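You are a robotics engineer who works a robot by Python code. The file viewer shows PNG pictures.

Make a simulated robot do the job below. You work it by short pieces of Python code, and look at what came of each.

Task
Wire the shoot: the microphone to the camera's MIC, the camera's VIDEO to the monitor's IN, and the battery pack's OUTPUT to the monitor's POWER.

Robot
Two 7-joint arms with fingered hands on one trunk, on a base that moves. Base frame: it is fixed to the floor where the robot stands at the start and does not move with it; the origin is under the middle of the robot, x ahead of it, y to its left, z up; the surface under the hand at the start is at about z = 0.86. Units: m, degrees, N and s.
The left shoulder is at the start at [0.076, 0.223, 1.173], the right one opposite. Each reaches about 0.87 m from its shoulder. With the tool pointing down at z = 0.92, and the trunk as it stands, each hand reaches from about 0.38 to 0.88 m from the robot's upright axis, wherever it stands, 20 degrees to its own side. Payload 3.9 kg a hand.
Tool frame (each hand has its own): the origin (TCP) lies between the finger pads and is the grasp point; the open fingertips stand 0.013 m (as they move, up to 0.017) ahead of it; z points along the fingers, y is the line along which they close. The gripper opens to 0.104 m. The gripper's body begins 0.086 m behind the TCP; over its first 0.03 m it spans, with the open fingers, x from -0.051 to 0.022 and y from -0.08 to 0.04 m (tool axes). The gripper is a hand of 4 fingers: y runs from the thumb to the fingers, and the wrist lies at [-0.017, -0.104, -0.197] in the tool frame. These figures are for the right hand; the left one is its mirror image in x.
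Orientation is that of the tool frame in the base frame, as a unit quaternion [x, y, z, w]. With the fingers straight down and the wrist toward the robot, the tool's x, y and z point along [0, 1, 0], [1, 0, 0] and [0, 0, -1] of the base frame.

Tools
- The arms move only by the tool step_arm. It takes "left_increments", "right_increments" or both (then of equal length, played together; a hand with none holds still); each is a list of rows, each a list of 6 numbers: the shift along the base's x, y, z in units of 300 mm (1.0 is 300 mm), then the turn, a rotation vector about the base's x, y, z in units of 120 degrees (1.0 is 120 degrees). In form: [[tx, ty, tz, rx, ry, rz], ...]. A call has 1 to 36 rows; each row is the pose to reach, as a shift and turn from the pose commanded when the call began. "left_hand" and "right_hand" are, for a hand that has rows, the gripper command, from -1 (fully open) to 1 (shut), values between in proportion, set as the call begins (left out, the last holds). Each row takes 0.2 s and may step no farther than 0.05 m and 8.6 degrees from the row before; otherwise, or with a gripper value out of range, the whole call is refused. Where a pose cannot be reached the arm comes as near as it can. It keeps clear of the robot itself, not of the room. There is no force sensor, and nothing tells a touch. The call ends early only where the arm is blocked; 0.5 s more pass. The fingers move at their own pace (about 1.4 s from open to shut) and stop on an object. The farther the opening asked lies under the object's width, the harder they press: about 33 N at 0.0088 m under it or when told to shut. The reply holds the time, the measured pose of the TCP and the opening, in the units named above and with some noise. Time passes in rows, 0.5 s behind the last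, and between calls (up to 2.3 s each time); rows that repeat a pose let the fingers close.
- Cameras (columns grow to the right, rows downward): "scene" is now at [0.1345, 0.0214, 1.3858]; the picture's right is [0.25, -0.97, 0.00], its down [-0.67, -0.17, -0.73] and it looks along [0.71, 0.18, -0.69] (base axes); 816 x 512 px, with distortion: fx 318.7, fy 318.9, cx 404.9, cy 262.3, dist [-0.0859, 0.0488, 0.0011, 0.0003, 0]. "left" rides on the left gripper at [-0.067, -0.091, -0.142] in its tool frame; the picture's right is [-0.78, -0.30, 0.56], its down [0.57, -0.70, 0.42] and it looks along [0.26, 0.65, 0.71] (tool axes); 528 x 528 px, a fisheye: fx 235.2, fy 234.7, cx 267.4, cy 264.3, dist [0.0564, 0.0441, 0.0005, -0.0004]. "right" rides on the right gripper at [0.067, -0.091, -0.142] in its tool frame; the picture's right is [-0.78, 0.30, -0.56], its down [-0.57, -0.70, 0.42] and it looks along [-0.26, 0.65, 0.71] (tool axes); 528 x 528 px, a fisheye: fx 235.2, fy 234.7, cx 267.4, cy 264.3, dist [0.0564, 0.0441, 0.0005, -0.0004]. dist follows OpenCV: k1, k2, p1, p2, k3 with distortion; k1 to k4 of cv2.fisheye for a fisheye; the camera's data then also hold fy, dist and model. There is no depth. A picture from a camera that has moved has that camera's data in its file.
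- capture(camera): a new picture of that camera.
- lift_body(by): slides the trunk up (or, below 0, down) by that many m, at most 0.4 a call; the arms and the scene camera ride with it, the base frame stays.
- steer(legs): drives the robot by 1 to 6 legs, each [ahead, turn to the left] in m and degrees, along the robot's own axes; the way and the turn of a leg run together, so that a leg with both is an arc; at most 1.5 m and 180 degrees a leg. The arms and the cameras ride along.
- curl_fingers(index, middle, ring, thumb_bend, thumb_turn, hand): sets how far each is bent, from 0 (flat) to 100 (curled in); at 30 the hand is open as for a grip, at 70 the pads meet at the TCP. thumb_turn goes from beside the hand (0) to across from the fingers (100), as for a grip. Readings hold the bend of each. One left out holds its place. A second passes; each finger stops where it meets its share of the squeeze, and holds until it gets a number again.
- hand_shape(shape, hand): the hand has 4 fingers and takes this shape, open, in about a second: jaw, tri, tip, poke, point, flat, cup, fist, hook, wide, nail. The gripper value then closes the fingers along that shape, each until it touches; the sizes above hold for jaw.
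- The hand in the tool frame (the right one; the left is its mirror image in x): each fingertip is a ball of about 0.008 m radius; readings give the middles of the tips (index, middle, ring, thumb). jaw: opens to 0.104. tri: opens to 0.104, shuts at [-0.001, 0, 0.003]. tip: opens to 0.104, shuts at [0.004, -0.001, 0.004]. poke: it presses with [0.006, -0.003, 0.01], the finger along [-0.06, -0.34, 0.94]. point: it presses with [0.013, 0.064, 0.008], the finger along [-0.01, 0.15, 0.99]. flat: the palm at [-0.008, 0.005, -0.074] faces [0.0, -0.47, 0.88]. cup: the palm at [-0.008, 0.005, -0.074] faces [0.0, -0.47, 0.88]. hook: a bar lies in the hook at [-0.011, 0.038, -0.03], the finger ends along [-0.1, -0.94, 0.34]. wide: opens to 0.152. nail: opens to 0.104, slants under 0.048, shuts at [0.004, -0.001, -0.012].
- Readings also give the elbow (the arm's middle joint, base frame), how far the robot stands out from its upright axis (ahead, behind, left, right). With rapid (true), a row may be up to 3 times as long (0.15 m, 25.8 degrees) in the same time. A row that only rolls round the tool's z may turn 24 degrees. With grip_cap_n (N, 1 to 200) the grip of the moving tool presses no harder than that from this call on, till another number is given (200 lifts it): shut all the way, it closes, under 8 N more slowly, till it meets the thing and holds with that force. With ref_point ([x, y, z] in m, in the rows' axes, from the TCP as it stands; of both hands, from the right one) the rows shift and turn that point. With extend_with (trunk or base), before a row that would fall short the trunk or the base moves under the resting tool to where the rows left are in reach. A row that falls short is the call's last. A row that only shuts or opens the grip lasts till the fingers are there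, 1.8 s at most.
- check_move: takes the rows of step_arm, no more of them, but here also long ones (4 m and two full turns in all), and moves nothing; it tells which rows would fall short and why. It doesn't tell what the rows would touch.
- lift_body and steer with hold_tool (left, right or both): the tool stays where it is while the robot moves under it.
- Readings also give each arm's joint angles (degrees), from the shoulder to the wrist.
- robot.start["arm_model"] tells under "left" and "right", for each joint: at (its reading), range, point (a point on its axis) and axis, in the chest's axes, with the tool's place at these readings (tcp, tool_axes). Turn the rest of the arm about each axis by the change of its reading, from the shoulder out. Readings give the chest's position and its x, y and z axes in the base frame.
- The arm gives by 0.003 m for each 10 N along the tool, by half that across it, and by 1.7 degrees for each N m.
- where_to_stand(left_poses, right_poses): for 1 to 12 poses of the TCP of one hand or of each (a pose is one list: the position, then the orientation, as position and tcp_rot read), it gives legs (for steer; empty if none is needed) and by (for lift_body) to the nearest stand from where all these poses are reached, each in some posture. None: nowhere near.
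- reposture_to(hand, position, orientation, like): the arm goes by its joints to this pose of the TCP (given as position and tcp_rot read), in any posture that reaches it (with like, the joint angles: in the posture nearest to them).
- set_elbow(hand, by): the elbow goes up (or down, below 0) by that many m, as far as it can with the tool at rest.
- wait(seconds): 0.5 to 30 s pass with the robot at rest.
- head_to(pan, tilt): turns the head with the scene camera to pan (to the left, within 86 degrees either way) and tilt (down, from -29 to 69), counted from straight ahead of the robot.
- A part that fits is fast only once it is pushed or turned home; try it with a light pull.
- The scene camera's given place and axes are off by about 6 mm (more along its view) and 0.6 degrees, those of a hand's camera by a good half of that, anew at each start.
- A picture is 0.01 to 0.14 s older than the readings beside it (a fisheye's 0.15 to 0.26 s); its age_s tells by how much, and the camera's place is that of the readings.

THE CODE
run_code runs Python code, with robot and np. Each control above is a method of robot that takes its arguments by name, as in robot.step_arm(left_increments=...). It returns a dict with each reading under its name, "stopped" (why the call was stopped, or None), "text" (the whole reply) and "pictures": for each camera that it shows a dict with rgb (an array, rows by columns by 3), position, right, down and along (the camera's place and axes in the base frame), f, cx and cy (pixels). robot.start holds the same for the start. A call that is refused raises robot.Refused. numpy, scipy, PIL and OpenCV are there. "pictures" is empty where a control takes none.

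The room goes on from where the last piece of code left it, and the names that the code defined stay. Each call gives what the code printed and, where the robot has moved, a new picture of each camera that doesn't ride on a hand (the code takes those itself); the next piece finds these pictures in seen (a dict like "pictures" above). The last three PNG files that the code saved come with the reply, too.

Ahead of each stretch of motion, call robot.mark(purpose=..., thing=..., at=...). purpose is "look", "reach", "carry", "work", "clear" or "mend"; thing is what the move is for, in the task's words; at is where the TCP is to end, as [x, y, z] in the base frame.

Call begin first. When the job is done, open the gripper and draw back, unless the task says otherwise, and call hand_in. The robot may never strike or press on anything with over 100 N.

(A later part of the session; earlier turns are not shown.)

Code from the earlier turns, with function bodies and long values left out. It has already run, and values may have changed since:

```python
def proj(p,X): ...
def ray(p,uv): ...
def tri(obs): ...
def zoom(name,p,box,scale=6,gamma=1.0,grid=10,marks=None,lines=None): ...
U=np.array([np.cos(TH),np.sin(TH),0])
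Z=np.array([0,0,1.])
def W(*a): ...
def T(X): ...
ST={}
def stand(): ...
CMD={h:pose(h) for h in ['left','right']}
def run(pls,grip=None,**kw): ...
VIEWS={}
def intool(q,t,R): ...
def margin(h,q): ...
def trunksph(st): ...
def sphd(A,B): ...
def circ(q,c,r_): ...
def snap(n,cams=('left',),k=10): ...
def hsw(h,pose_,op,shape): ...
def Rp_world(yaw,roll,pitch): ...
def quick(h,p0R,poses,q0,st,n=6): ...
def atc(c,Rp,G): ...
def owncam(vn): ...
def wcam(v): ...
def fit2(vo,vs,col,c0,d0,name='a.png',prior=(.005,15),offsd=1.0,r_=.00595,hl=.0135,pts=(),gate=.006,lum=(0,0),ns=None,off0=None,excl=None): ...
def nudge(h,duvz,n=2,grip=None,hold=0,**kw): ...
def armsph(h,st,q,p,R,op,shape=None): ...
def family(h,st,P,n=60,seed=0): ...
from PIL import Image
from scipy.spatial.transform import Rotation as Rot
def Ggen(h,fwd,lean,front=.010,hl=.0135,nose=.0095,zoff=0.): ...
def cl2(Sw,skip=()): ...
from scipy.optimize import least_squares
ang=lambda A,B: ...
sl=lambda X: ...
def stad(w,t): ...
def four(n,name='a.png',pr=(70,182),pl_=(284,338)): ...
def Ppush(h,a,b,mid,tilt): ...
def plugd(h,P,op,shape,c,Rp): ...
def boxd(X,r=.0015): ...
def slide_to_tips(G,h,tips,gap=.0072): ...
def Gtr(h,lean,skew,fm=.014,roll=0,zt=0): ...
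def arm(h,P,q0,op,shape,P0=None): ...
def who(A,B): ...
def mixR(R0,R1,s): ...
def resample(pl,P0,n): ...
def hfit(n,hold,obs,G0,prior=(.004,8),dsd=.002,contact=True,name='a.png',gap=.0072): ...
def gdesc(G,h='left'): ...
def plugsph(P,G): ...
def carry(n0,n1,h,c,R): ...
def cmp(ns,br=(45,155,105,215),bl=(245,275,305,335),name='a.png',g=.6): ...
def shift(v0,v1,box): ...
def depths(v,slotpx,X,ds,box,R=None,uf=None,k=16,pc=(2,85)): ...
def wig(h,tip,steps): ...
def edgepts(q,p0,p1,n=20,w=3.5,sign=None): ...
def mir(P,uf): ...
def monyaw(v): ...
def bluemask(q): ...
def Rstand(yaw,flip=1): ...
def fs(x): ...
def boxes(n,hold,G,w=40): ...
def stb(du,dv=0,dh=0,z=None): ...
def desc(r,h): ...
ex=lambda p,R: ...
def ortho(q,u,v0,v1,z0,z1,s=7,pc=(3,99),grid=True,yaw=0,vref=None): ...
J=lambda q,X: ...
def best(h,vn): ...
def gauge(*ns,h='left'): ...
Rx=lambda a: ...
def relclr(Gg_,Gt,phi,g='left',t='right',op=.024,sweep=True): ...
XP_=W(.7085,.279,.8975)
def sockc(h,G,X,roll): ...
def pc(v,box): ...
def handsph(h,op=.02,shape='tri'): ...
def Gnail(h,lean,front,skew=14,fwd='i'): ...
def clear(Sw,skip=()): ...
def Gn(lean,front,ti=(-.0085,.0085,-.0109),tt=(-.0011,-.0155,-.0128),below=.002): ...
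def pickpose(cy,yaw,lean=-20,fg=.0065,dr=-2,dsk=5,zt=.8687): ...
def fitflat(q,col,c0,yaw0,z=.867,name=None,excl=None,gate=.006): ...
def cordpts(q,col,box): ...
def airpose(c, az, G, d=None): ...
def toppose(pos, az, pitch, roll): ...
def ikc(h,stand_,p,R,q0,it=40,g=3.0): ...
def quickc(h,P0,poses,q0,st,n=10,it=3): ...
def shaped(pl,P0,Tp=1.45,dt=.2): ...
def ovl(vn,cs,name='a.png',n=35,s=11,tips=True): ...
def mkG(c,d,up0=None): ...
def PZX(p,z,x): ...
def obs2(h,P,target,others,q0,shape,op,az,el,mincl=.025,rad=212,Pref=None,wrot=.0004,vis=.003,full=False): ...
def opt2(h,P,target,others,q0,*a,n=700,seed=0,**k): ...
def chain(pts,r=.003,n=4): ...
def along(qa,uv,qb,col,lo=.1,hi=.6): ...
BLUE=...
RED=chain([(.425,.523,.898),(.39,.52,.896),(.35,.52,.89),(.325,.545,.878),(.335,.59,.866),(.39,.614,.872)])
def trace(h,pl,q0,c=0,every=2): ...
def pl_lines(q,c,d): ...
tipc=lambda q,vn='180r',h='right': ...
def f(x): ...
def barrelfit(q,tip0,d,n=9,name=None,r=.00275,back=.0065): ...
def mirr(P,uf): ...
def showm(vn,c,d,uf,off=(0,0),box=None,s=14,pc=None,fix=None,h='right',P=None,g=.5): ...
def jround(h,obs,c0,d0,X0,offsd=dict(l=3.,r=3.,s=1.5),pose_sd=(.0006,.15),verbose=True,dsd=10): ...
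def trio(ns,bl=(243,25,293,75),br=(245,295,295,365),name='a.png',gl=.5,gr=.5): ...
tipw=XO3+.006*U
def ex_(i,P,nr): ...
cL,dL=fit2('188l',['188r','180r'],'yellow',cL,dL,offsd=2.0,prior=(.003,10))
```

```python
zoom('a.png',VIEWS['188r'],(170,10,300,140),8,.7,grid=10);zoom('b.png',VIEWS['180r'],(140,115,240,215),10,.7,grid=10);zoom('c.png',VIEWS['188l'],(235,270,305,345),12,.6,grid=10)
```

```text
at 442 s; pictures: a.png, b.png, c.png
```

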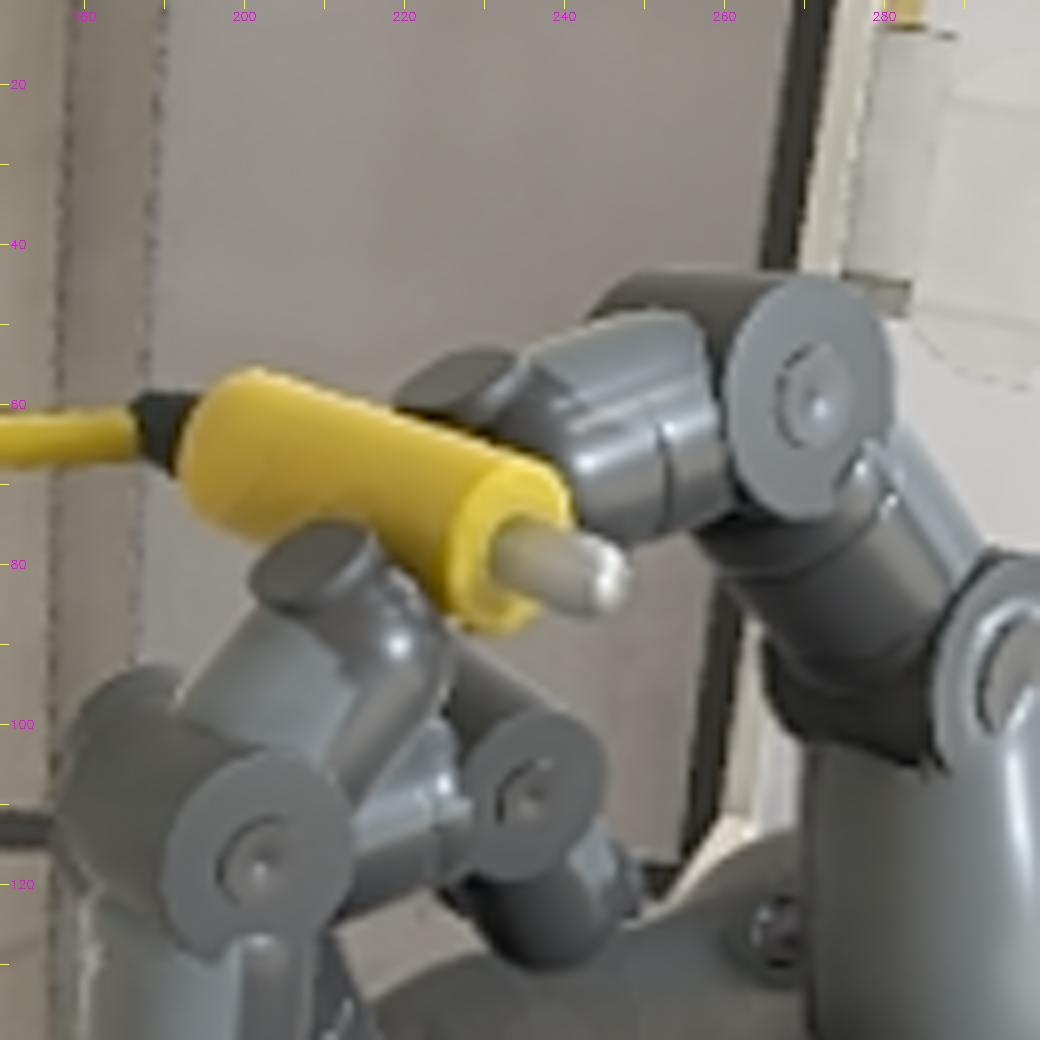

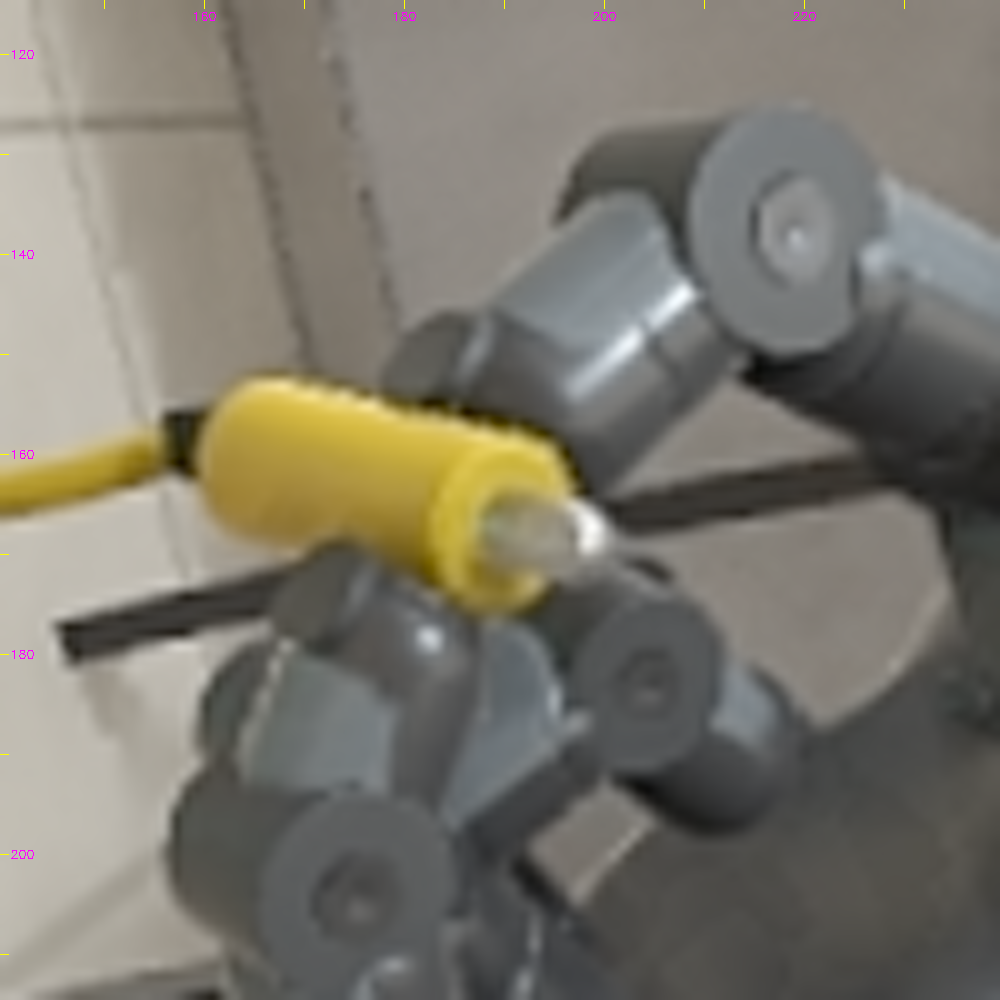

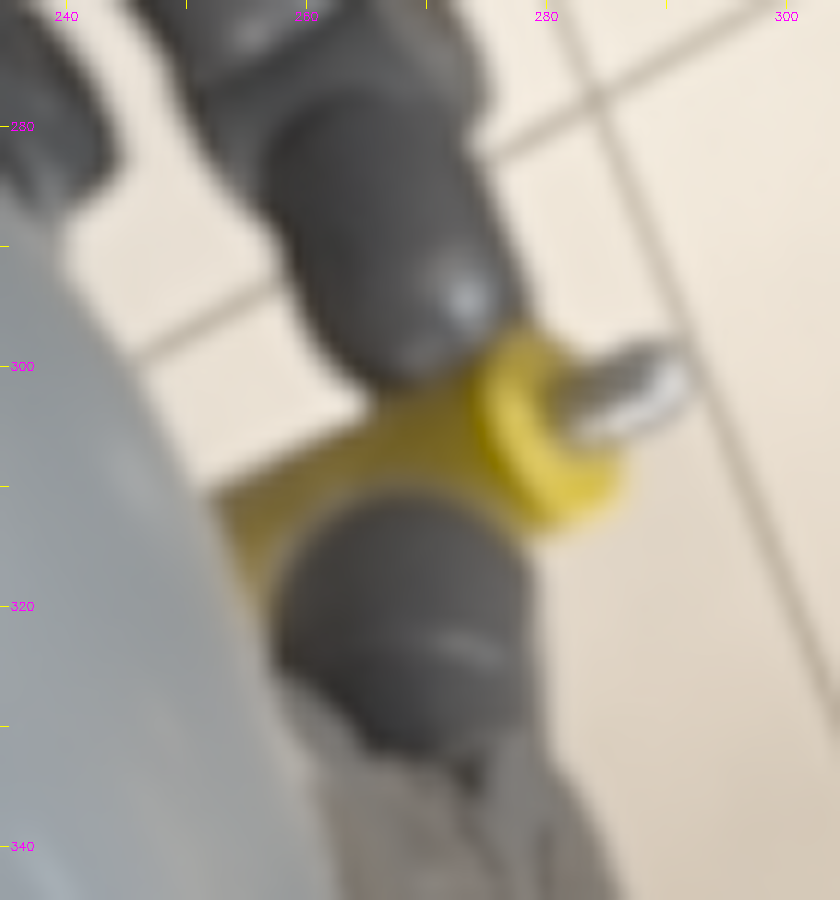

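```python
def fitheld(h,vo,obs,c0,d0,tips=None,rad=.0113,osd=.002):
    t,R=best(h,vo);Q={v:(owncam(v) if v[-1]==h[0] else intool(wcam(v),t,R)) for v in obs};oth=[v for v in obs if v[-1]!=h[0]]
    d0=np.array(d0)/np.linalg.norm(d0);a=np.cross(d0,[.3,.5,.1]);a/=np.linalg.norm(a);b=np.cross(d0,a)
    def un(x): d=d0+np.radians(x[3])*a+np.radians(x[4])*b;return c0+x[:3]*1e-3,d/np.linalg.norm(d)
    def f(x,lab=False):
        c,d=un(x);r=[];L=[]
        for v,F in obs.items():
            o=(x[5:8]+x[8+3*oth.index(v):11+3*oth.index(v)])*1e-3 if v in oth else 0
            for s,(u_,v_,sd) in F.items():
                Y=c+s*d if not isinstance(s,str) else np.array(VIEWS[vo]['ST'][h+'_fingertips'][int(s)])
                e=proj(Q[v],Y+o)[0]-[u_,v_];r.append(e/sd);L.append((v,s,e.round(1).tolist()))
        r+=[x[5:8]/(osd*1e3),x[8:]/.8]
        for k in tips or []:
            e=np.array(VIEWS[vo]['ST'][h+'_fingertips'][k])-c;r.append([(np.linalg.norm(e-d*(e@d))-rad)/.0008])
        return L if lab else np.concatenate(r)
    s=least_squares(f,np.zeros(8+3*len(oth)));c,d=un(s.x);print(f(s.x,True));print('c',c.round(4),'d',d.round(3),'offset(tool mm)',s.x[5:8].round(1),'world',T(R@s.x[5:8]).round(1),'chi2 %.1f'%(2*s.cost))
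    G_=mkG(c,d)
    for k in(0,1,3): print(k,((np.array(VIEWS[vo]['ST'][h+'_fingertips'][k])-c-.0135*d)@G_['Rp']*1e3).round(1))
    return c,d,s.x[5:8]*1e-3
obs={'188l':{.0135:(280.3,305.2,.5),.0212:(288.3,301.4,.6)},'188r':{.0135:(232.8,77.8,.5),.0212:(243.3,81.5,.7),-.0135:(198.5,66,.8)},'180r':{.0135:(189.3,167,.5),.0212:(196,168.4,.7),-.0135:(165.3,160.5,.8)}}
cL,dL,oRL=fitheld('left','188l',obs,np.array([0,-.003,-.007]),dL,tips=[0,3])
t,R=best('left','188l');q=intool(wcam('188r'),t+R@oRL,R)
Hs=handsph('left',.006,'nailc')
zoom('a.png',q,(170,10,300,140),8,.7,lines=pl_lines(q,cL,dL)+[circ(q,np.array(f),.007) for f in ST['left_fingertips']])
zoom('b.png',q,(150,0,330,180),6,.7,lines=[circ(q,s[:3],s[3]) for s in Hs if s[2]>-.07])
```

```text
[('188l', 0.0135, [-0.2, -0.1]), ('188l', 0.0212, [0.1, -0.4]), ('188r', 0.0135, [-0.3, -0.1]), ('188r', 0.0212, [-0.4, 0.3]), ('188r', -0.0135, [1.3, -0.1]), ('180r', 0.0135, [-0.2, -0.4]), ('180r', 0.0212, [1.2, -0.1]), ('180r', -0.0135, [-1.1, 1.2])]
c [ 0.0017 -0.0032 -0.0067] d [-0.96  -0.226 -0.167] offset(tool mm) [-1.6  0.7 -0.9] world [ 1.6 -0.8  0.9] chi2 16.9
0 [-5.5 12.4  3. ]
1 [-13.9  -2.4  50.4]
3 [ -8.1 -10.1   5.7]
at 442 s; pictures: a.png, b.png
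```

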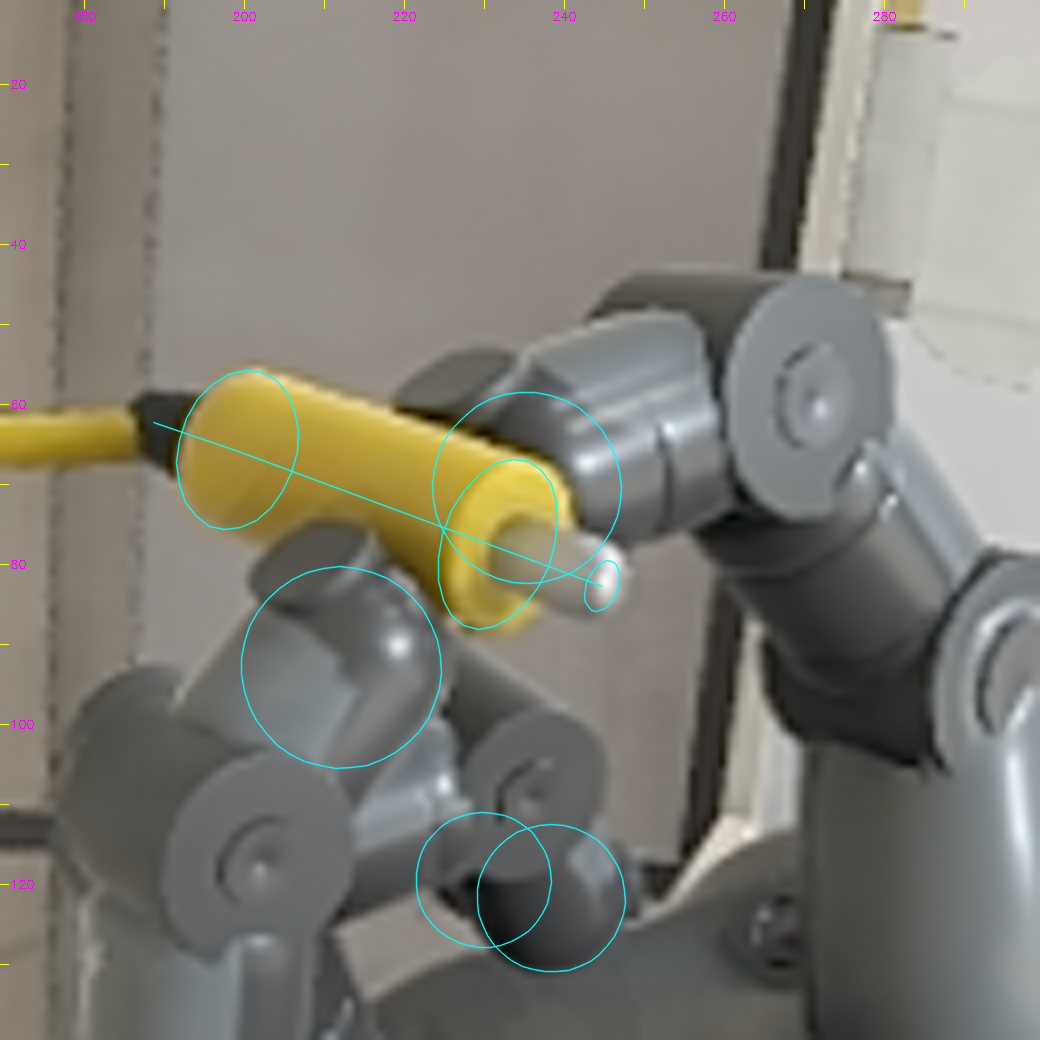

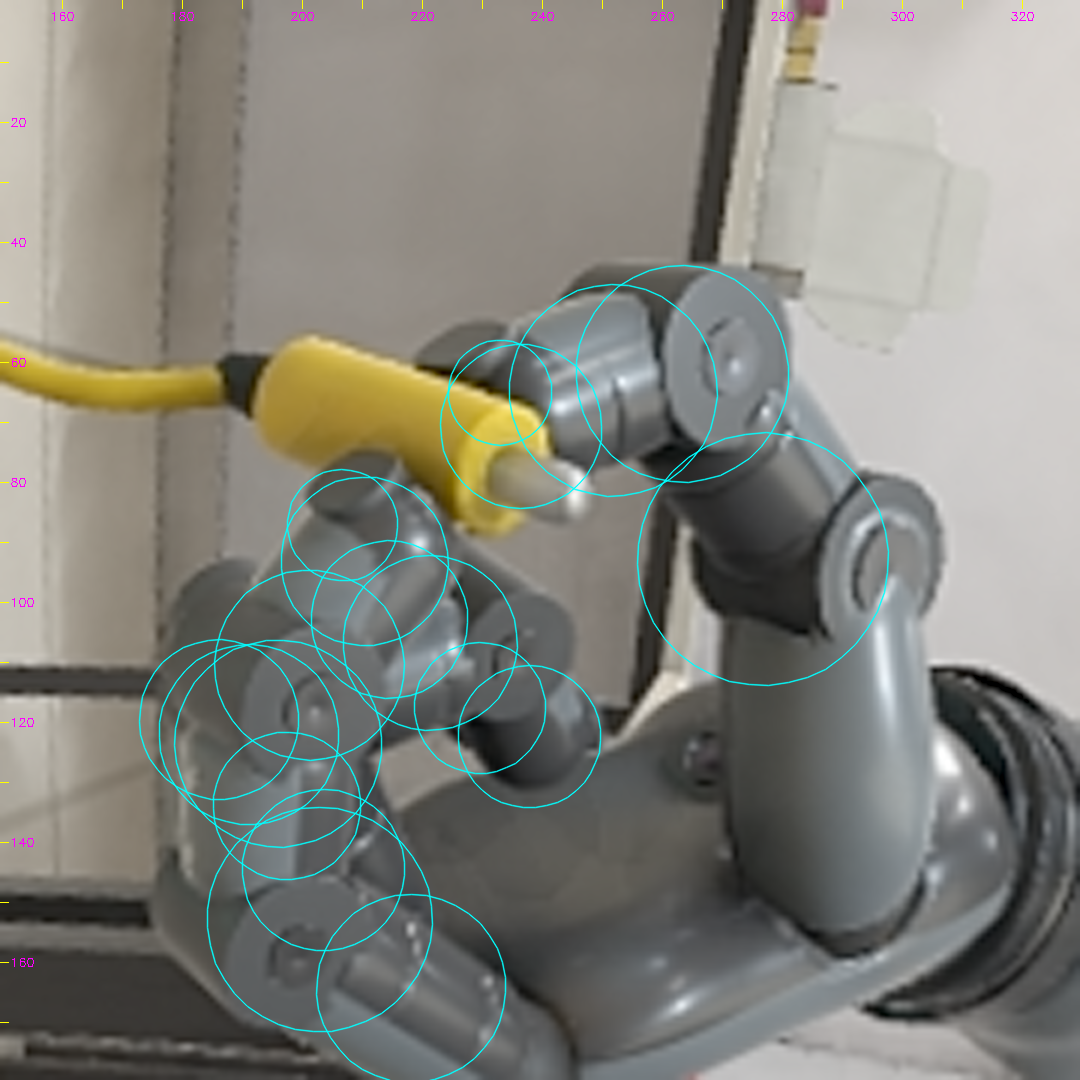

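```python
GLn=mkG(cL,dL)
HL=handsph('left',.006,'nailc').copy();HL[0]=[-.0083,.0071,-.011,.0075];HL[5]=[-.0002,-.0141,-.0132,.0078];HL[-6]=[-.008,.003,-.0055,.0048];HL[-5]=[-.0005,-.011,-.0065,.005]
def toW(S_,P): return np.c_[S_[:,:3]@P[1].T+P[0],S_[:,3]]
A_=toW(HL,atc(np.zeros(3),np.eye(3),GLn))
def hc(G,phi,op):
    return who(A_,hsw('right',atc(np.zeros(3),Rx(phi),G),op,'trik'))
for lean in(5,15,25):
    for fr in(.009,.011,.013,.015):
        G=Ggen('right','r',lean,front=fr)
        print(lean,fr,[(phi,min(hc(G,phi,.010),hc(G,phi,.024))[0]) for phi in(90,105,120,135,150,180,210,225,240,255,270)])
print(hc(Ggen('right','r',15,front=.011),240,.010),hc(Ggen('right','r',15,front=.011),120,.010))
```

```text
5 0.009 [(90, np.float64(-10.2)), (105, np.float64(-8.7)), (120, np.float64(-12.0)), (135, np.float64(-12.5)), (150, np.float64(-13.7)), (180, np.float64(-8.7)), (210, np.float64(-5.6)), (225, np.float64(-4.0)), (240, np.float64(-7.0)), (255, np.float64(-16.1)), (270, np.float64(-16.4))]
5 0.011 [(90, np.float64(-8.3)), (105, np.float64(-7.1)), (120, np.float64(-10.0)), (135, np.float64(-11.2)), (150, np.float64(-12.1)), (180, np.float64(-8.0)), (210, np.float64(-5.4)), (225, np.float64(-3.8)), (240, np.float64(-7.0)), (255, np.float64(-16.3)), (270, np.float64(-16.7))]
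5 0.013 [(90, np.float64(-8.8)), (105, np.float64(-5.5)), (120, np.float64(-8.0)), (135, np.float64(-9.6)), (150, np.float64(-10.2)), (180, np.float64(-7.0)), (210, np.float64(-4.7)), (225, np.float64(-3.2)), (240, np.float64(-6.8)), (255, np.float64(-15.7)), (270, np.float64(-16.0))]
5 0.015 [(90, np.float64(-9.0)), (105, np.float64(-4.1)), (120, np.float64(-6.3)), (135, np.float64(-7.8)), (150, np.float64(-8.3)), (180, np.float64(-5.6)), (210, np.float64(-3.6)), (225, np.float64(-2.7)), (240, np.float64(-6.3)), (255, np.float64(-14.5)), (270, np.float64(-14.8))]
15 0.009 [(90, np.float64(-6.0)), (105, np.float64(-7.9)), (120, np.float64(-10.9)), (135, np.float64(-13.4)), (150, np.float64(-13.0)), (180, np.float64(-7.2)), (210, np.float64(-4.8)), (225, np.float64(-3.0)), (240, np.float64(-7.9)), (255, np.float64(-16.7)), (270, np.float64(-15.4))]
15 0.011 [(90, np.float64(-5.8)), (105, np.float64(-7.4)), (120, np.float64(-10.0)), (135, np.float64(-11.9)), (150, np.float64(-11.6)), (180, np.float64(-6.7)), (210, np.float64(-4.6)), (225, np.float64(-2.9)), (240, np.float64(-7.5)), (255, np.float64(-15.6)), (270, np.float64(-14.4))]
15 0.013 [(90, np.float64(-5.6)), (105, np.float64(-6.4)), (120, np.float64(-8.7)), (135, np.float64(-10.1)), (150, np.float64(-9.9)), (180, np.float64(-5.8)), (210, np.float64(-3.9)), (225, np.float64(-2.9)), (240, np.float64(-6.8)), (255, np.float64(-14.0)), (270, np.float64(-13.1))]
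15 0.015 [(90, np.float64(-5.7)), (105, np.float64(-5.1)), (120, np.float64(-7.1)), (135, np.float64(-8.2)), (150, np.float64(-8.0)), (180, np.float64(-4.6)), (210, np.float64(-2.9)), (225, np.float64(-2.7)), (240, np.float64(-5.8)), (255, np.float64(-12.3)), (270, np.float64(-11.5))]
25 0.009 [(90, np.float64(-6.1)), (105, np.float64(-9.0)), (120, np.float64(-11.9)), (135, np.float64(-13.4)), (150, np.float64(-13.2)), (180, np.float64(-6.3)), (210, np.float64(-3.7)), (225, np.float64(-2.5)), (240, np.float64(-8.6)), (255, np.float64(-15.5)), (270, np.float64(-12.6))]
25 0.011 [(90, np.float64(-5.6)), (105, np.float64(-8.4)), (120, np.float64(-10.9)), (135, np.float64(-12.0)), (150, np.float64(-11.3)), (180, np.float64(-6.1)), (210, np.float64(-3.6)), (225, np.float64(-2.9)), (240, np.float64(-7.7)), (255, np.float64(-13.7)), (270, np.float64(-11.3))]
25 0.013 [(90, np.float64(-4.8)), (105, np.float64(-7.3)), (120, np.float64(-9.3)), (135, np.float64(-10.1)), (150, np.float64(-9.3)), (180, np.float64(-5.3)), (210, np.float64(-3.0)), (225, np.float64(-3.0)), (240, np.float64(-6.6)), (255, np.float64(-11.8)), (270, np.float64(-9.9))]
25 0.015 [(90, np.float64(-5.0)), (105, np.float64(-5.9)), (120, np.float64(-7.6)), (135, np.float64(-8.2)), (150, np.float64(-7.5)), (180, np.float64(-4.2)), (210, np.float64(-2.1)), (225, np.float64(-2.8)), (240, np.float64(-5.3)), (255, np.float64(-9.9)), (270, np.float64(-8.2))]
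(np.float64(-4.6), 10, 6) (np.float64(-10.0), 5, 10)
at 442 s; pictures: none, as the robot has not moved
```

```python
st=stand()
def powmap(h,fwd,leans,rolls,fr=.013):
    for lean in leans:
        G=Ggen(h,fwd,lean,front=fr);row=[]
        for roll in rolls:
            w=(9,'',0)
            for back in(0,.015):
                P=atc(XP_-(G['hl']+back)*U,Rp_world(0,roll,0),G);r=cl2(hsw(h,P,.008,'trik'));k=min(r,key=lambda k:r[k][0])
                if r[k][0]<w[0]: w=(r[k][0],k,r[k][1])
            row.append('%d:%d%s%d'%(roll,round(w[0]*1e3),w[1][:4],w[2]))
        print(h,fwd,lean,' '.join(row))
powmap('right','r',(0,10,20,30,40,50,60),(-30,-20,-10,0,10,20,30,40))
powmap('right','i',(0,20,40),(-40,-30,-20,-10,0,10))
powmap('left','r',(0,20,30,40),(-50,-40,-30,-20,-10,0))
powmap('left','i',(0,20,30,40),(-10,0,10,20,30))
print(handsph('left',.006,'nailc').round(3))
```

```text
right r 0 -30:-4mon16 -20:-1mon15 -10:-3mon15 0:-7mon15 10:-12mon15 20:-12mon15 30:-12mon15 40:-12mon15
right r 10 -30:-8bat27 -20:4mon15 -10:2mon15 0:-2mon15 10:-7mon15 20:-12mon15 30:-12mon15 40:-12mon15
right r 20 -30:-22bat27 -20:-14bat27 -10:7mon15 0:4mon15 10:0mon15 20:-3mon15 30:-4mon15 40:-4mon15
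right r 30 -30:-22bat27 -20:-22bat27 -10:-14bat27 0:4bat27 10:8mon15 20:5mon15 30:4mon15 40:4mon15
right r 40 -30:-22bat27 -20:-22bat27 -10:-22bat27 0:-21bat27 10:-6bat27 20:7bath27 30:7bath27 40:8mon10
right r 50 -30:-32bat25 -20:-25bat25 -10:-22bat27 0:-22bat27 10:-22bat27 20:-19bat27 30:-6bat27 40:-3lens25
right r 60 -30:-38bat26 -20:-37bat26 -10:-29bat25 0:-22bat24 10:-22bat27 20:-22bat27 30:-22bat27 40:-19bat27
right i 0 -40:-2scre27 -30:-2scre27 -20:-2scre27 -10:-2scre27 0:-2scre27 10:-2scre27
right i 20 -40:8mon0 -30:8mon0 -20:8mon0 -10:8mon0 0:8mon0 10:4camb26
right i 40 -40:-3bat23 -30:-3bat23 -20:-13lens25 -10:-17lens25 0:-26lens26 10:-38camb26
left r 0 -50:-10mon16 -40:-9mon16 -30:-12mon15 -20:-12mon15 -10:-12mon15 0:-7mon15
left r 20 -50:3mon15 -40:0mon15 -30:-3mon15 -20:-3mon15 -10:-4lens27 0:-12lens27
left r 30 -50:8mon10 -40:3lens27 -30:-19lens27 -20:-22lens27 -10:-22lens27 0:-22lens27
left r 40 -50:6lens27 -40:-15lens27 -30:-22lens27 -20:-22lens27 -10:-22lens27 0:-22lens27
left i 0 -10:4mon2 0:2mon2 10:2mon2 20:-2scre27 30:-2scre27
left i 20 -10:8mon0 0:8mon0 10:8mon0 20:8mon0 30:8mon0
left i 30 -10:9mon0 0:9mon0 10:9mon0 20:9mon0 30:9mon0
left i 40 -10:-12bat24 0:-6bat24 10:-3bat23 20:-3bat23 30:-3bat23
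[[-0.008  0.008 -0.01   0.008]
 [-0.01   0.025 -0.019  0.01 ]
 [-0.012  0.033 -0.038  0.012]
 [-0.012  0.03  -0.055  0.011]
 [-0.012  0.028 -0.076  0.014]
 [-0.    -0.014 -0.014  0.008]
 [-0.001 -0.033 -0.019  0.011]
 [-0.    -0.036 -0.047  0.015]
 [-0.    -0.038 -0.07   0.017]
 [-0.    -0.035 -0.09   0.018]
 [ 0.011  0.025 -0.03   0.01 ]
 [ 0.011  0.002 -0.036  0.01 ]
 [ 0.011 -0.003 -0.056  0.009]
 [ 0.011  0.028 -0.052  0.01 ]
 [ 0.011  0.028 -0.076  0.014]
 [ 0.033  0.025 -0.04   0.01 ]
 [ 0.032  0.    -0.044  0.01 ]
 [ 0.03  -0.004 -0.063  0.009]
 [ 0.034  0.025 -0.058  0.01 ]
 [ 0.034  0.024 -0.078  0.013]
 [-0.002 -0.005 -0.087  0.021]
 [ 0.03  -0.005 -0.087  0.021]
 [-0.    -0.03  -0.105  0.023]
 [ 0.028 -0.03  -0.105  0.026]
 [ 0.015 -0.055 -0.125  0.034]
 [ 0.017 -0.072 -0.153  0.036]
 [ 0.017 -0.104 -0.197  0.038]
 [-0.008  0.008 -0.006  0.005]
 [-0.    -0.014 -0.009  0.005]
 [-0.009  0.018 -0.015  0.009]
 [-0.001 -0.025 -0.016  0.01 ]
 [-0.07  -0.097 -0.149  0.022]
 [-0.04  -0.085 -0.148  0.012]]
at 442 s; pictures: none, as the robot has not moved
```

```python
t,R=best('left','188l');qa=intool(wcam('188r'),t+R@oRL,R);qb=intool(wcam('180r'),t+R@oRL,R);qo=owncam('188l')
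for nm,ua,ub in[('idx DIP face',(202,118),(180.5,204.5)),('thumb IP face',(271,59),(219,138)),('mid DIP face',(236,108.5),(204,183)),('idx nail',(208.5,80.5),(172,173.5)),('thumb nail',(226,58.5),(183.5,150.5)),('front',(232.8,77.8),(189.3,167))]:
    X,e=tri([(qa,ua),(qb,ub)]);print(nm,X.round(4),e,((X-cL-.0135*dL)@GLn['Rp']*1e3).round(1))
print(qa['position'],qb['position'])
def onx(q,uv,x):
    r=ray(q,uv)[0];return q['position']+r*(x-q['position'][0])/r[0]
for nm,ua,x in[('idx DIP face',(202,118),-.0175),('thumb IP face',(271,59),-.0105),('mid DIP face',(236,108.5),.002),('idx nail',(208.5,80.5),-.0083),('thumb nail',(226,58.5),-.0002),('idx PIP',(198,160),-.021),('thumb MCP',(297,94),-.012)]:
    X=onx(qa,ua,x);print(nm,X.round(4),((X-cL-.0135*dL)@GLn['Rp']*1e3).round(1),proj(qb,X).round(1))
```

```text
idx DIP face [-0.0084  0.0198 -0.0214] [[1.6, 1.6], [-1.6, -0.9]] [-6.5 24.7 13.8]
thumb IP face [-0.005  -0.0369 -0.0184] [[0.6, 0.8], [-0.7, -0.5]] [  2.5 -31.2   9.2]
mid DIP face [ 0.0021 -0.0041 -0.038 ] [[-0.1, -0.1], [0.1, 0.1]] [-8.4 -0.9 30.9]
idx nail [-0.0047  0.0044 -0.005 ] [[-0.3, -0.3], [0.3, 0.2]] [-9.3  9.  -2.4]
thumb nail [ 0.0055 -0.0142 -0.0068] [[0.6, 0.7], [-0.7, -0.4]] [-14.6 -11.6   0.3]
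front [-0.0146 -0.0055 -0.0072] [[-0.0, -0.0], [0.0, 0.0]] [ 2.8  1.5 -2.2]
[-0.1338437   0.03675357  0.06668113] [-0.15597729  0.00725865  0.08192945]
idx DIP face [-0.0175  0.0212 -0.0135] [ 0.6 28.2  4.5] [[175.5 205.4]]
thumb IP face [-0.0105 -0.0335 -0.014 ] [  6.3 -26.7   4.1] [[216.3 138.9]]
mid DIP face [ 0.002  -0.0041 -0.0381] [-8.3 -0.9 31. ] [[204.2 183.2]]
idx nail [-0.0083  0.0053 -0.0033] [-6.4 10.6 -4.6] [[172.  174.9]]
thumb nail [-0.0002 -0.012  -0.0032] [-10.2  -8.1  -4.1] [[181.1 151.4]]
idx PIP [-0.021   0.0382 -0.0319] [ 3.1 45.6 22.8] [[183.3 236.7]]
thumb MCP [-0.012  -0.0448 -0.0481] [ 16.  -37.3  37. ] [[250.4 154.4]]
at 442 s; pictures: none, as the robot has not moved
```

```python
def caps(*segs,n=4):
    return np.array([np.array(a)+(np.array(b)-np.array(a))*s for a,b in segs for s in np.linspace(0,1,n)])
HLf=np.vstack([caps(((-.0083,.0071,-.011,.007),(-.009,.0205,-.017,.008)),((-.009,.0205,-.017,.0092),(-.012,.034,-.036,.010)),((-.0002,-.0141,-.0132,.0078),(-.001,-.034,-.016,.009)),((-.001,-.034,-.016,.0105),(-.001,-.04,-.047,.012)),
   ((.0105,-.004,-.038,.009),(.011,.021,-.033,.010))),[[-.0083,.0045,-.0045,.004],[-.0002,-.0125,-.005,.0045]],HL[[2,3,4,7,8,9,12,13,14,15,16,17,18,19,20,21,22,23,24,25,26,31,32]]])
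nmL=['Li_dist']*4+['Li_mid']*4+['Lt_dist']*4+['Lt_prox']*4+['Lm_mid']*4+['Li_nail','Lt_nail']+['Lrest']*23
def HRf(op):
    o=op/2+.007;k=(op-.010)/2
    S=caps(((.0078,o,.0036,.007),(.008,.022+.75*k,-.012,.008)),((-.011,o,.004,.007),(-.011,.022+.75*k,-.012,.008)),((.0005,-o-.0005,.003,.0078),(.001,-.023-.7*k,-.017,.009)),
       ((.008,.022+.75*k,-.012,.0092),(.009,.034+.4*k,-.034,.011)),((-.011,.022+.75*k,-.012,.0092),(-.011,.034+.4*k,-.034,.011)),((.001,-.023-.7*k,-.017,.0105),(0,-.031-.3*k,-.045,.014)))
    H=handsph('right',op,'trik');return np.vstack([S,H[[3,4,8,9,13,14]+list(range(15,29))]])
nmR=['Ri_dist']*4+['Rm_dist']*4+['Rt_dist']*4+['Ri_mid']*4+['Rm_mid']*4+['Rt_prox']*4+['Rrest']*20
A_=toW(HLf,atc(np.zeros(3),np.eye(3),GLn))
def hc(G,phi,op):
    d,i,j=who(A_,toW(HRf(op),atc(np.zeros(3),Rx(phi),G)));return d,nmL[i],nmR[j]
for lean in(10,15,20,25):
    for fr in(.010,.012,.014):
        G=Ggen('right','r',lean,front=fr)
        print(lean,fr,[(phi,float(hc(G,phi,.011)[0]),float(hc(G,phi,.021)[0])) for phi in(200,210,220,230,240,250)])
G=Ggen('right','r',15,front=.012)
for phi in(200,210,220,230,240,250): print(phi,hc(G,phi,.011),hc(G,phi,.021))
```

```text
10 0.01 [(200, -7.2, -2.5), (210, -6.0, -1.8), (220, -4.6, -0.7), (230, -3.1, -1.2), (240, -1.6, -3.9), (250, -5.9, -8.3)]
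10 0.012 [(200, -6.5, -2.2), (210, -5.5, -1.5), (220, -4.2, -0.4), (230, -2.7, -1.1), (240, -1.2, -3.6), (250, -5.5, -7.7)]
10 0.014 [(200, -5.2, -1.4), (210, -4.3, -0.8), (220, -3.2, 0.2), (230, -1.9, -0.7), (240, -0.5, -3.1), (250, -4.8, -6.9)]
15 0.01 [(200, -6.7, -2.3), (210, -5.5, -1.5), (220, -4.0, -0.3), (230, -2.5, -1.3), (240, -0.9, -4.1), (250, -6.0, -8.3)]
15 0.012 [(200, -6.1, -2.0), (210, -4.9, -1.1), (220, -3.6, -0.0), (230, -2.1, -1.2), (240, -0.6, -3.7), (250, -5.3, -7.5)]
15 0.014 [(200, -4.9, -1.2), (210, -3.9, -0.5), (220, -2.7, 0.6), (230, -1.4, -0.8), (240, 0.0, -3.1), (250, -4.4, -6.5)]
20 0.01 [(200, -6.2, -2.0), (210, -4.9, -1.1), (220, -3.4, 0.1), (230, -1.8, -1.5), (240, -1.1, -4.3), (250, -6.0, -8.3)]
20 0.012 [(200, -5.6, -1.7), (210, -4.4, -0.8), (220, -3.0, 0.4), (230, -1.5, -1.3), (240, -0.5, -3.8), (250, -5.1, -7.3)]
20 0.014 [(200, -4.5, -1.0), (210, -3.4, -0.1), (220, -2.2, 0.8), (230, -0.8, -0.9), (240, 0.1, -3.0), (250, -4.1, -6.2)]
25 0.01 [(200, -5.6, -1.7), (210, -4.2, -0.7), (220, -2.7, 0.5), (230, -1.2, -1.7), (240, -1.4, -4.5), (250, -6.0, -8.3)]
25 0.012 [(200, -5.1, -1.4), (210, -3.8, -0.4), (220, -2.4, 0.6), (230, -0.9, -1.5), (240, -0.6, -3.9), (250, -4.9, -7.1)]
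25 0.014 [(200, -4.1, -0.7), (210, -2.9, 0.2), (220, -1.6, 0.7), (230, -0.2, -1.1), (240, 0.1, -3.0), (250, -3.7, -5.8)]
200 (np.float64(-6.1), 'Lt_nail', 'Rm_dist') (np.float64(-2.0), 'Lt_nail', 'Rm_dist')
210 (np.float64(-4.9), 'Lt_nail', 'Rm_dist') (np.float64(-1.1), 'Lt_nail', 'Rm_dist')
220 (np.float64(-3.6), 'Lt_nail', 'Rm_dist') (np.float64(-0.0), 'Lt_nail', 'Rm_dist')
230 (np.float64(-2.1), 'Lt_nail', 'Rm_dist') (np.float64(-1.2), 'Lm_mid', 'Rt_dist')
240 (np.float64(-0.6), 'Lt_nail', 'Rm_dist') (np.float64(-3.7), 'Lm_mid', 'Rt_dist')
250 (np.float64(-5.3), 'Lm_mid', 'Rt_prox') (np.float64(-7.5), 'Lm_mid', 'Rt_prox')
at 442 s; pictures: none, as the robot has not moved
```

```python
def Gsk(lean,fr,skew=0,zoff=0):
    G=Ggen('right','r',lean,front=fr,zoff=zoff);Rz=Rot.from_rotvec(np.radians(skew)*G['Rp'][:,2]).as_matrix();piv=np.array([-.003,0,.004])
    return dict(G,c=piv+Rz@(G['c']-piv),Rp=Rz@G['Rp'])
res=[]
for lean in(12,17,22):
  for fr in(.012,.0135,.015):
    for sk in(-12,-6,0,6):
      G=Gsk(lean,fr,sk)
      for phi in(225,230,235,240,245):
        a1,a2=hc(G,phi,.0115),hc(G,phi,.019);res.append((min(a1[0],a2[0]),lean,fr,sk,phi,a1,a2,G['Rp'][:,0].round(2)))
for fr in(.012,.0135,.015):
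    for r_ in sorted([r for r in res if r[2]==fr],key=lambda r:-r[0])[:5]: print(r_)
```

```text
(np.float64(-1.0), 22, 0.012, -6, 225, (np.float64(-1.0), 'Lt_nail', 'Rm_dist'), (np.float64(0.0), 'Lm_mid', 'Rt_dist'), array([-0.92, -0.1 ,  0.37]))
(np.float64(-1.0), 22, 0.012, 6, 235, (np.float64(-1.0), 'Lt_nail', 'Rm_dist'), (np.float64(-0.6), 'Lm_mid', 'Rt_dist'), array([-0.92,  0.1 ,  0.37]))
(np.float64(-1.1), 17, 0.012, -6, 230, (np.float64(-0.9), 'Lt_nail', 'Rm_dist'), (np.float64(-1.1), 'Lm_mid', 'Rt_dist'), array([-0.95, -0.1 ,  0.29]))
(np.float64(-1.1), 22, 0.012, -12, 225, (np.float64(-0.1), 'Lt_nail', 'Rm_dist'), (np.float64(-1.1), 'Li_mid', 'Rt_dist'), array([-0.91, -0.21,  0.37]))
(np.float64(-1.1), 22, 0.012, 0, 230, (np.float64(-1.1), 'Lt_nail', 'Rm_dist'), (np.float64(-0.6), 'Lm_mid', 'Rt_dist'), array([-0.93,  0.  ,  0.37]))
(np.float64(-0.1), 17, 0.0135, -12, 225, (np.float64(0.2), 'Lt_nail', 'Rm_dist'), (np.float64(-0.1), 'Li_mid', 'Rt_dist'), array([-0.94, -0.21,  0.29]))
(np.float64(-0.1), 22, 0.0135, -12, 225, (np.float64(0.7), 'Lt_nail', 'Rm_dist'), (np.float64(-0.1), 'Lm_mid', 'Rt_dist'), array([-0.91, -0.21,  0.37]))
(np.float64(-0.4), 22, 0.0135, -6, 225, (np.float64(-0.4), 'Lt_nail', 'Rm_dist'), (np.float64(0.1), 'Lm_mid', 'Rt_dist'), array([-0.92, -0.1 ,  0.37]))
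(np.float64(-0.6), 22, 0.0135, 0, 230, (np.float64(-0.6), 'Lt_nail', 'Rm_dist'), (np.float64(-0.3), 'Lm_mid', 'Rt_dist'), array([-0.93,  0.  ,  0.37]))
(np.float64(-0.7), 22, 0.0135, 6, 235, (np.float64(-0.7), 'Lt_nail', 'Rm_dist'), (np.float64(-0.2), 'Lm_mid', 'Rt_dist'), array([-0.92,  0.1 ,  0.37]))
(np.float64(0.4), 22, 0.015, -6, 225, (np.float64(0.4), 'Lt_nail', 'Rm_dist'), (np.float64(0.4), 'Lm_mid', 'Rt_dist'), array([-0.92, -0.1 ,  0.37]))
(np.float64(0.3), 12, 0.015, -12, 225, (np.float64(0.8), 'Lt_nail', 'Rm_dist'), (np.float64(0.3), 'Lm_mid', 'Rt_dist'), array([-0.96, -0.21,  0.2 ]))
(np.float64(0.2), 17, 0.015, -12, 225, (np.float64(1.2), 'Lt_nail', 'Rm_dist'), (np.float64(0.2), 'Lm_mid', 'Rt_dist'), array([-0.94, -0.21,  0.29]))
(np.float64(-0.0), 17, 0.015, -6, 225, (np.float64(-0.0), 'Lt_nail', 'Rm_dist'), (np.float64(0.6), 'Lm_mid', 'Rt_dist'), array([-0.95, -0.1 ,  0.29]))
(np.float64(0.0), 22, 0.015, 0, 230, (np.float64(0.0), 'Lt_nail', 'Rm_dist'), (np.float64(0.1), 'Lm_mid', 'Rt_dist'), array([-0.93,  0.  ,  0.37]))
at 442 s; pictures: none, as the robot has not moved
```

```python
GH=Gsk(17,.013,-12);PHI=226;print(GH['c'].round(4),GH['Rp'][:,0].round(3),hc(GH,PHI,.0115),hc(GH,PHI,.019))
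for f_ in[(.0078,.0124,.0036),(-.011,.0114,.004),(.0005,-.013,.003)]: print(((np.array(f_)-GH['c']-.0135*GH['Rp'][:,0])@GH['Rp']*1e3).round(1))
st=stand();qr0=np.array(ST['right_joint angles']);ql0=np.array(ST['left_joint angles'])
for roll in(-20,-15,-10,-5,0):
    w=[]
    for back in(0,.015):
        P=atc(XP_-(.0135+back)*U,Rp_world(0,roll,0),GH);r=cl2(hsw('right',P,.008,'trik'));w.append({k:(round(v[0]*1e3),v[1]) for k,v in r.items() if v[0]<.02})
    sol=family('right',st,P,25);print(roll,w,'blue %.3f'%sphd(hsw('right',P,.008,'trik'),BLUE),[q.round().tolist() for q in sorted(sol,key=lambda q:-margin('right',q))[:2]])
PPW=atc(XP_-(.0135+.03)*U+.0*Z,Rp_world(0,-10,0),GH);print(T(PPW[1][:,2]).round(2),T(PPW[1][:,0]).round(2))
```

```text
[-0.01   -0.0016  0.0064] [-0.935 -0.208  0.286] (np.float64(0.1), 'Lt_nail', 'Rm_dist') (np.float64(-0.6), 'Li_mid', 'Rt_dist')
[-33.9  10.   -2.5]
[-16.   12.7   2.6]
[-22.  -13.5   0.2]
-20 [{'bat': (14, 27), 'mon': (10, 16)}, {'bat': (0, 27)}] blue 0.018 []
-15 [{'bat': (19, 27), 'mon': (10, 15)}, {'bat': (6, 27)}] blue 0.017 []
-10 [{'mon': (9, 15)}, {'bat': (16, 27), 'mon': (20, 15)}] blue 0.016 []
-5 [{'mon': (7, 15)}, {'mon': (19, 15)}] blue 0.016 [[62.0, 11.0, -35.0, 28.0, 89.0, -64.0, -103.0], [67.0, 14.0, -57.0, 26.0, 112.0, -60.0, -105.0]]
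0 [{'mon': (5, 15)}, {'mon': (18, 15)}] blue 0.015 [[62.0, 12.0, -39.0, 33.0, 85.0, -64.0, -97.0], [67.0, 16.0, -60.0, 32.0, 107.0, -58.0, -98.0]]
[ 0.29  0.23 -0.93] [-0.94 -0.15 -0.32]
at 442 s; pictures: none, as the robot has not moved
```

```python
def bestq(h,st_,P,q0):
    q,e,pts=ikc(h,st_,*P,q0,25);return q,e
for lean in(17,22,27,33):
    G=Gsk(lean,.0115,-12)
    print('lean',lean,[((np.array(f_)-G['c']-.0135*G['Rp'][:,0])@G['Rp']*1e3).round(1).tolist() for f_ in[(.0078,.0124,.0036),(-.011,.0114,.004),(.0005,-.013,.003)]],[(phi,float(hc(G,phi,.0115)[0]),float(hc(G,phi,.019)[0])) for phi in(222,226,230)])
    for roll in(-10,0,10,20,30):
        w={}
        for back in(0,.015,.03):
            P=atc(XP_-(.0135+back)*U,Rp_world(0,roll,0),G)
            for k,v in cl2(hsw('right',P,.008,'trik')).items():
                if v[0]<min(.016,w.get(k,(99,))[0]*1e-3): w[k]=(round(v[0]*1e3),v[1])
        P=atc(XP_-.0135*U+.006*U,Rp_world(0,roll,0),G);q,e=bestq('right',st,P,[62,14,-45,40,90,-60,-95]);q2,e2=bestq('right',st,P,[62,14,-45,40,-90,60,85])
        print('  ',roll,w,q.round(),'%.3f'%e,q2.round(),'%.3f'%e2)
```

```text
lean 17 [[-32.4, 10.0, -2.5], [-14.5, 12.7, 2.6], [-20.5, -13.5, 0.2]] [(222, -1.2, -2.1), (226, -1.2, -2.1), (230, -1.4, -2.1)]
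   -10 {'mon': (8, 15), 'bat': (11, 27)} [  65.   10.  -29.   20.   91.  -65. -110.] 0.022 [  75.   16. -146.   25.   42.   57.   40.] 0.023
   0 {'mon': (4, 15)} [  68.    8.  -42.   20.   91.  -62. -103.] 0.018 [  71.   10. -146.    9.   27.   59.   53.] 0.019
   10 {'mon': (0, 15)} [ 71.   7. -55.  20.  91. -61. -95.] 0.017 [  75.    9. -146.   11.   15.   56.   61.] 0.020
   20 {'mon': (-2, 15)} [ 73.   4. -67.  20.  91. -61. -88.] 0.022 [  71.    3.   18.    3. -163.   62.   70.] 0.026
   30 {'mon': (-2, 15)} [ 75.   3. -78.  22.  90. -61. -79.] 0.028 [  73.    1.    5.    3. -163.   63.   78.] 0.034
lean 22 [[-31.9, 10.0, -3.3], [-14.5, 12.7, 3.4], [-20.2, -13.5, 0.0]] [(222, -0.7, -1.8), (226, -0.5, -1.4), (230, -0.6, -1.4)]
   -10 {'bat': (0, 27), 'mon': (9, 10)} [  63.   10.  -27.   22.   90.  -63. -114.] 0.011 [  74.   15. -146.   24.   45.   55.   34.] 0.012
   0 {'mon': (8, 15)} [  66.    9.  -40.   23.   90.  -59. -106.] 0.005 [  75.   13. -146.   21.   33.   51.   44.] 0.008
   10 {'mon': (5, 15)} [  72.    5.  -53.   15.   92.  -57. -102.] 0.002 [  72.    8. -146.    8.   17.   54.   56.] 0.007
   20 {'mon': (2, 15)} [ 72.   7. -67.  25.  89. -57. -88.] 0.007 [  65.    2.   17.   13. -163.   63.   68.] 0.013
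   30 {'mon': (2, 15)} [ 74.   6. -80.  28.  89. -57. -78.] 0.015 [  72.    1.    6.    3. -163.   59.   74.] 0.020
lean 27 [[-31.2, 10.1, -4.0], [-14.4, 12.6, 4.1], [-19.8, -13.5, -0.2]] [(222, -0.3, -1.5), (226, 0.1, -1.1), (230, 0.1, -1.8)]
   -10 {'bat': (-12, 27), 'mon': (9, 10)} [  59.   14.  -35.   30.   99.  -57. -115.] 0.000 [  70.   14. -146.   19.   49.   54.   30.] 0.000
   0 {'bat': (11, 27), 'mon': (9, 10)} [  59.   17.  -47.   40.   92.  -53. -101.] 0.000 [  70.   17. -116.   20.    3.   48.   43.] 0.000
   10 {'mon': (9, 15)} [ 62.  17. -57.  42.  86. -52. -90.] 0.000 [ 66.   9. -50.   7. -80.  54.  56.] 0.000
   20 {'mon': (6, 15)} [ 66.  14. -65.  40.  81. -53. -83.] 0.000 [  67.    2.   20.    8. -163.   57.   62.] 0.000
   30 {'mon': (6, 15), 'cam': (15, 4)} [ 72.   6. -75.  29.  82. -55. -80.] 0.000 [  72.    1.    8.    3. -163.   55.   70.] 0.007
lean 33 [[-30.2, 10.2, -4.9], [-14.4, 12.5, 5.0], [-19.3, -13.4, -0.4]] [(222, 0.3, -1.3), (226, 0.7, -1.1), (230, -0.2, -2.3)]
   -10 {'bat': (-22, 27), 'mon': (9, 10)} [  51.   18.  -36.   45.   97.  -51. -112.] 0.000 [ 55.  13. -43.  14. -59.  54.  37.] 0.000
   0 {'bat': (-3, 27), 'mon': (9, 10)} [ 54.  21. -48.  51.  90. -47. -99.] 0.000 [ 55.  16. -44.  23. -74.  50.  49.] 0.000
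   10 {'mon': (9, 10)} [ 58.  22. -57.  53.  81. -46. -88.] 0.000 [ 58.  16. -49.  26. -85.  48.  60.] 0.000
   20 {'mon': (9, 10)} [ 62.  19. -64.  52.  74. -48. -79.] 0.000 [ 62.  15. -55.  24. -93.  49.  69.] 0.000
   30 {'mon': (9, 10), 'cam': (12, 4)} [ 66.  15. -71.  47.  70. -52. -74.] 0.000 [  67.   10.  -57.   19. -103.   51.   75.] 0.000
at 442 s; pictures: none, as the robot has not moved
```

```python
GH=Gsk(24,.0125,-12);PHI=226;print(GH['c'].round(4),GH['Rp'][:,0].round(3),hc(GH,PHI,.0115),hc(GH,PHI,.019))
pr,Rr=CMD['right'];RET=(pr-.055*Rr[:,2]+.012*Z,Rr);qret=quick('right',CMD['right'],[RET],qr0,st,3)[0]
PPW=atc(XP_-(.0135+.03)*U,Rp_world(0,3,0),GH);PL0=CMD['left']
YP=chain([(.40,.247,.8995),(.367,.247,.8995),(.345,.247,.885),(.335,.247,.85)],.006)
OBST=np.vstack([BLUE,RED,YP]);TS=trunksph(st)
def hoeval(c,Rp,full=False):
    Pl=atc(c,Rp,GLn);Pr=atc(c,Rp@Rx(PHI),GH)
    aL,aR,aP=ang(Pl[1],PL0[1]),ang(Pr[1],RET[1]),ang(Pr[1],PPW[1])
    s=aL*.7+aR+aP*.8+150*(np.linalg.norm(Pl[0]-PL0[0])+np.linalg.norm(Pr[0]-RET[0]))
    if s>hoeval.cut and not full: return s+1000
    ql,el,ml=quick('left',PL0,[Pl],ql0,st,5);qr,er,mr=quick('right',RET,[Pr],qret,st,5)
    Al=armsph('left',st,ql,*Pl,.008,'nail');Ar=armsph('right',st,qr,*Pr,.02,'trik')
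    cl=min(min(v[0] for v in cl2(A).values()) for A in(Al,Ar));co=min(sphd(Al,OBST),sphd(Ar,OBST));ct=min(sphd(Al[:-4],TS),sphd(Ar[:-4],TS));ca=sphd(Al[20:],Ar[20:])
    pen=1e4*(el+er)+3*max(0,20-ml)+3*max(0,20-mr)+3000*(max(0,.035-cl)+max(0,.035-co)+max(0,.05-ct)+max(0,.04-ca))+2*max(0,12-abs(qr[5]))+2*max(0,12-abs(ql[5]))
    if full: print('c',T(c).round(3),'d',T(Rp[:,0]).round(2),'rot L %.0f R %.0f P %.0f'%(aL,aR,aP),'ql',ql.round(),'qr',qr.round(),'cl %.3f %.3f %.3f %.3f'%(cl,co,ct,ca),'pen %.1f s %.0f'%(pen,s),'zL',T(Pl[1][:,2]).round(2),'zR',T(Pr[1][:,2]).round(2))
    return s+pen
hoeval.cut=330;rs=np.random.RandomState(0);cand=[]
for i in range(2500):
    c=W(rs.uniform(.2,.33),rs.uniform(.22,.42),rs.uniform(.88,1.1));Rp=Rot.random(random_state=rs).as_matrix();cand.append((hoeval(c,Rp),c,Rp))
cand.sort(key=lambda x:x[0]);HO=[];hoeval.cut=999
for b,c,Rp in cand[:6]:
    for i in range(250):
        s=1 if i<150 else .4;c2=c+rs.randn(3)*.015*s;R2=Rot.from_rotvec(rs.randn(3)*.12*s).as_matrix()@Rp;e=hoeval(c2,R2)
        if e<b: b,c,Rp=e,c2,R2
    hoeval(c,Rp,True);HO.append((c,Rp))
```

```text
[-0.0088 -0.0014  0.0071] [-0.894 -0.208  0.398] (np.float64(0.5), 'Lt_nail', 'Rm_dist') (np.float64(-0.5), 'Lm_mid', 'Rt_dist')
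c [0.223 0.262 1.045] d [ 0.62 -0.03  0.79] rot L 56 R 51 P 82 ql [ 18.  34. -48. 104. 133. -76.  33.] qr [-31.  45. -30. 113. -39.  76. -22.] cl 0.037 0.039 0.057 0.113 pen 1.3 s 211 zL [-0.85 -0.28  0.45] zR [0.53 0.84 0.12]
c [0.218 0.279 1.017] d [ 0.65 -0.09  0.75] rot L 52 R 54 P 86 ql [ 17.  38. -50. 104. 132. -74.  35.] qr [-27.  39. -36. 104. -38.  81. -24.] cl 0.039 0.036 0.055 0.113 pen 1.2 s 209 zL [-0.82 -0.35  0.45] zR [0.52 0.84 0.19]
c [0.222 0.243 1.071] d [ 0.74 -0.01  0.67] rot L 66 R 43 P 73 ql [ 16.  27. -46. 100. 136. -80.  39.] qr [-39.  51. -24. 123. -36.  69. -12.] cl 0.041 0.037 0.055 0.113 pen 1.2 s 209 zL [-0.77 -0.2   0.6 ] zR [ 0.58  0.82 -0.03]
c [0.202 0.212 1.046] d [0.72 0.03 0.69] rot L 67 R 41 P 71 ql [ 17.  21. -51.  94. 134. -80.  31.] qr [-44.  55. -21. 120. -36.  72. -18.] cl 0.038 0.036 0.055 0.113 pen 1.3 s 206 zL [-0.79 -0.17  0.59] zR [ 0.58  0.81 -0.06]
c [0.211 0.263 1.018] d [0.95 0.18 0.27] rot L 84 R 49 P 64 ql [ -5.  19. -38.  91. 138. -85.  42.] qr [-28.  57. -35. 118. -33.  64.  10.] cl 0.036 0.047 0.057 0.113 pen 0.7 s 210 zL [-0.39 -0.25  0.89] zR [ 0.34  0.89 -0.31]
c [0.229 0.284 0.997] d [ 0.72 -0.08  0.69] rot L 52 R 58 P 89 ql [ 14.  39. -49. 102. 132. -72.  38.] qr [-21.  36. -39.  95. -35.  86. -21.] cl 0.037 0.036 0.069 0.113 pen 1.1 s 209 zL [-0.75 -0.45  0.49] zR [0.46 0.86 0.2 ]
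at 442 s; pictures: none, as the robot has not moved
```

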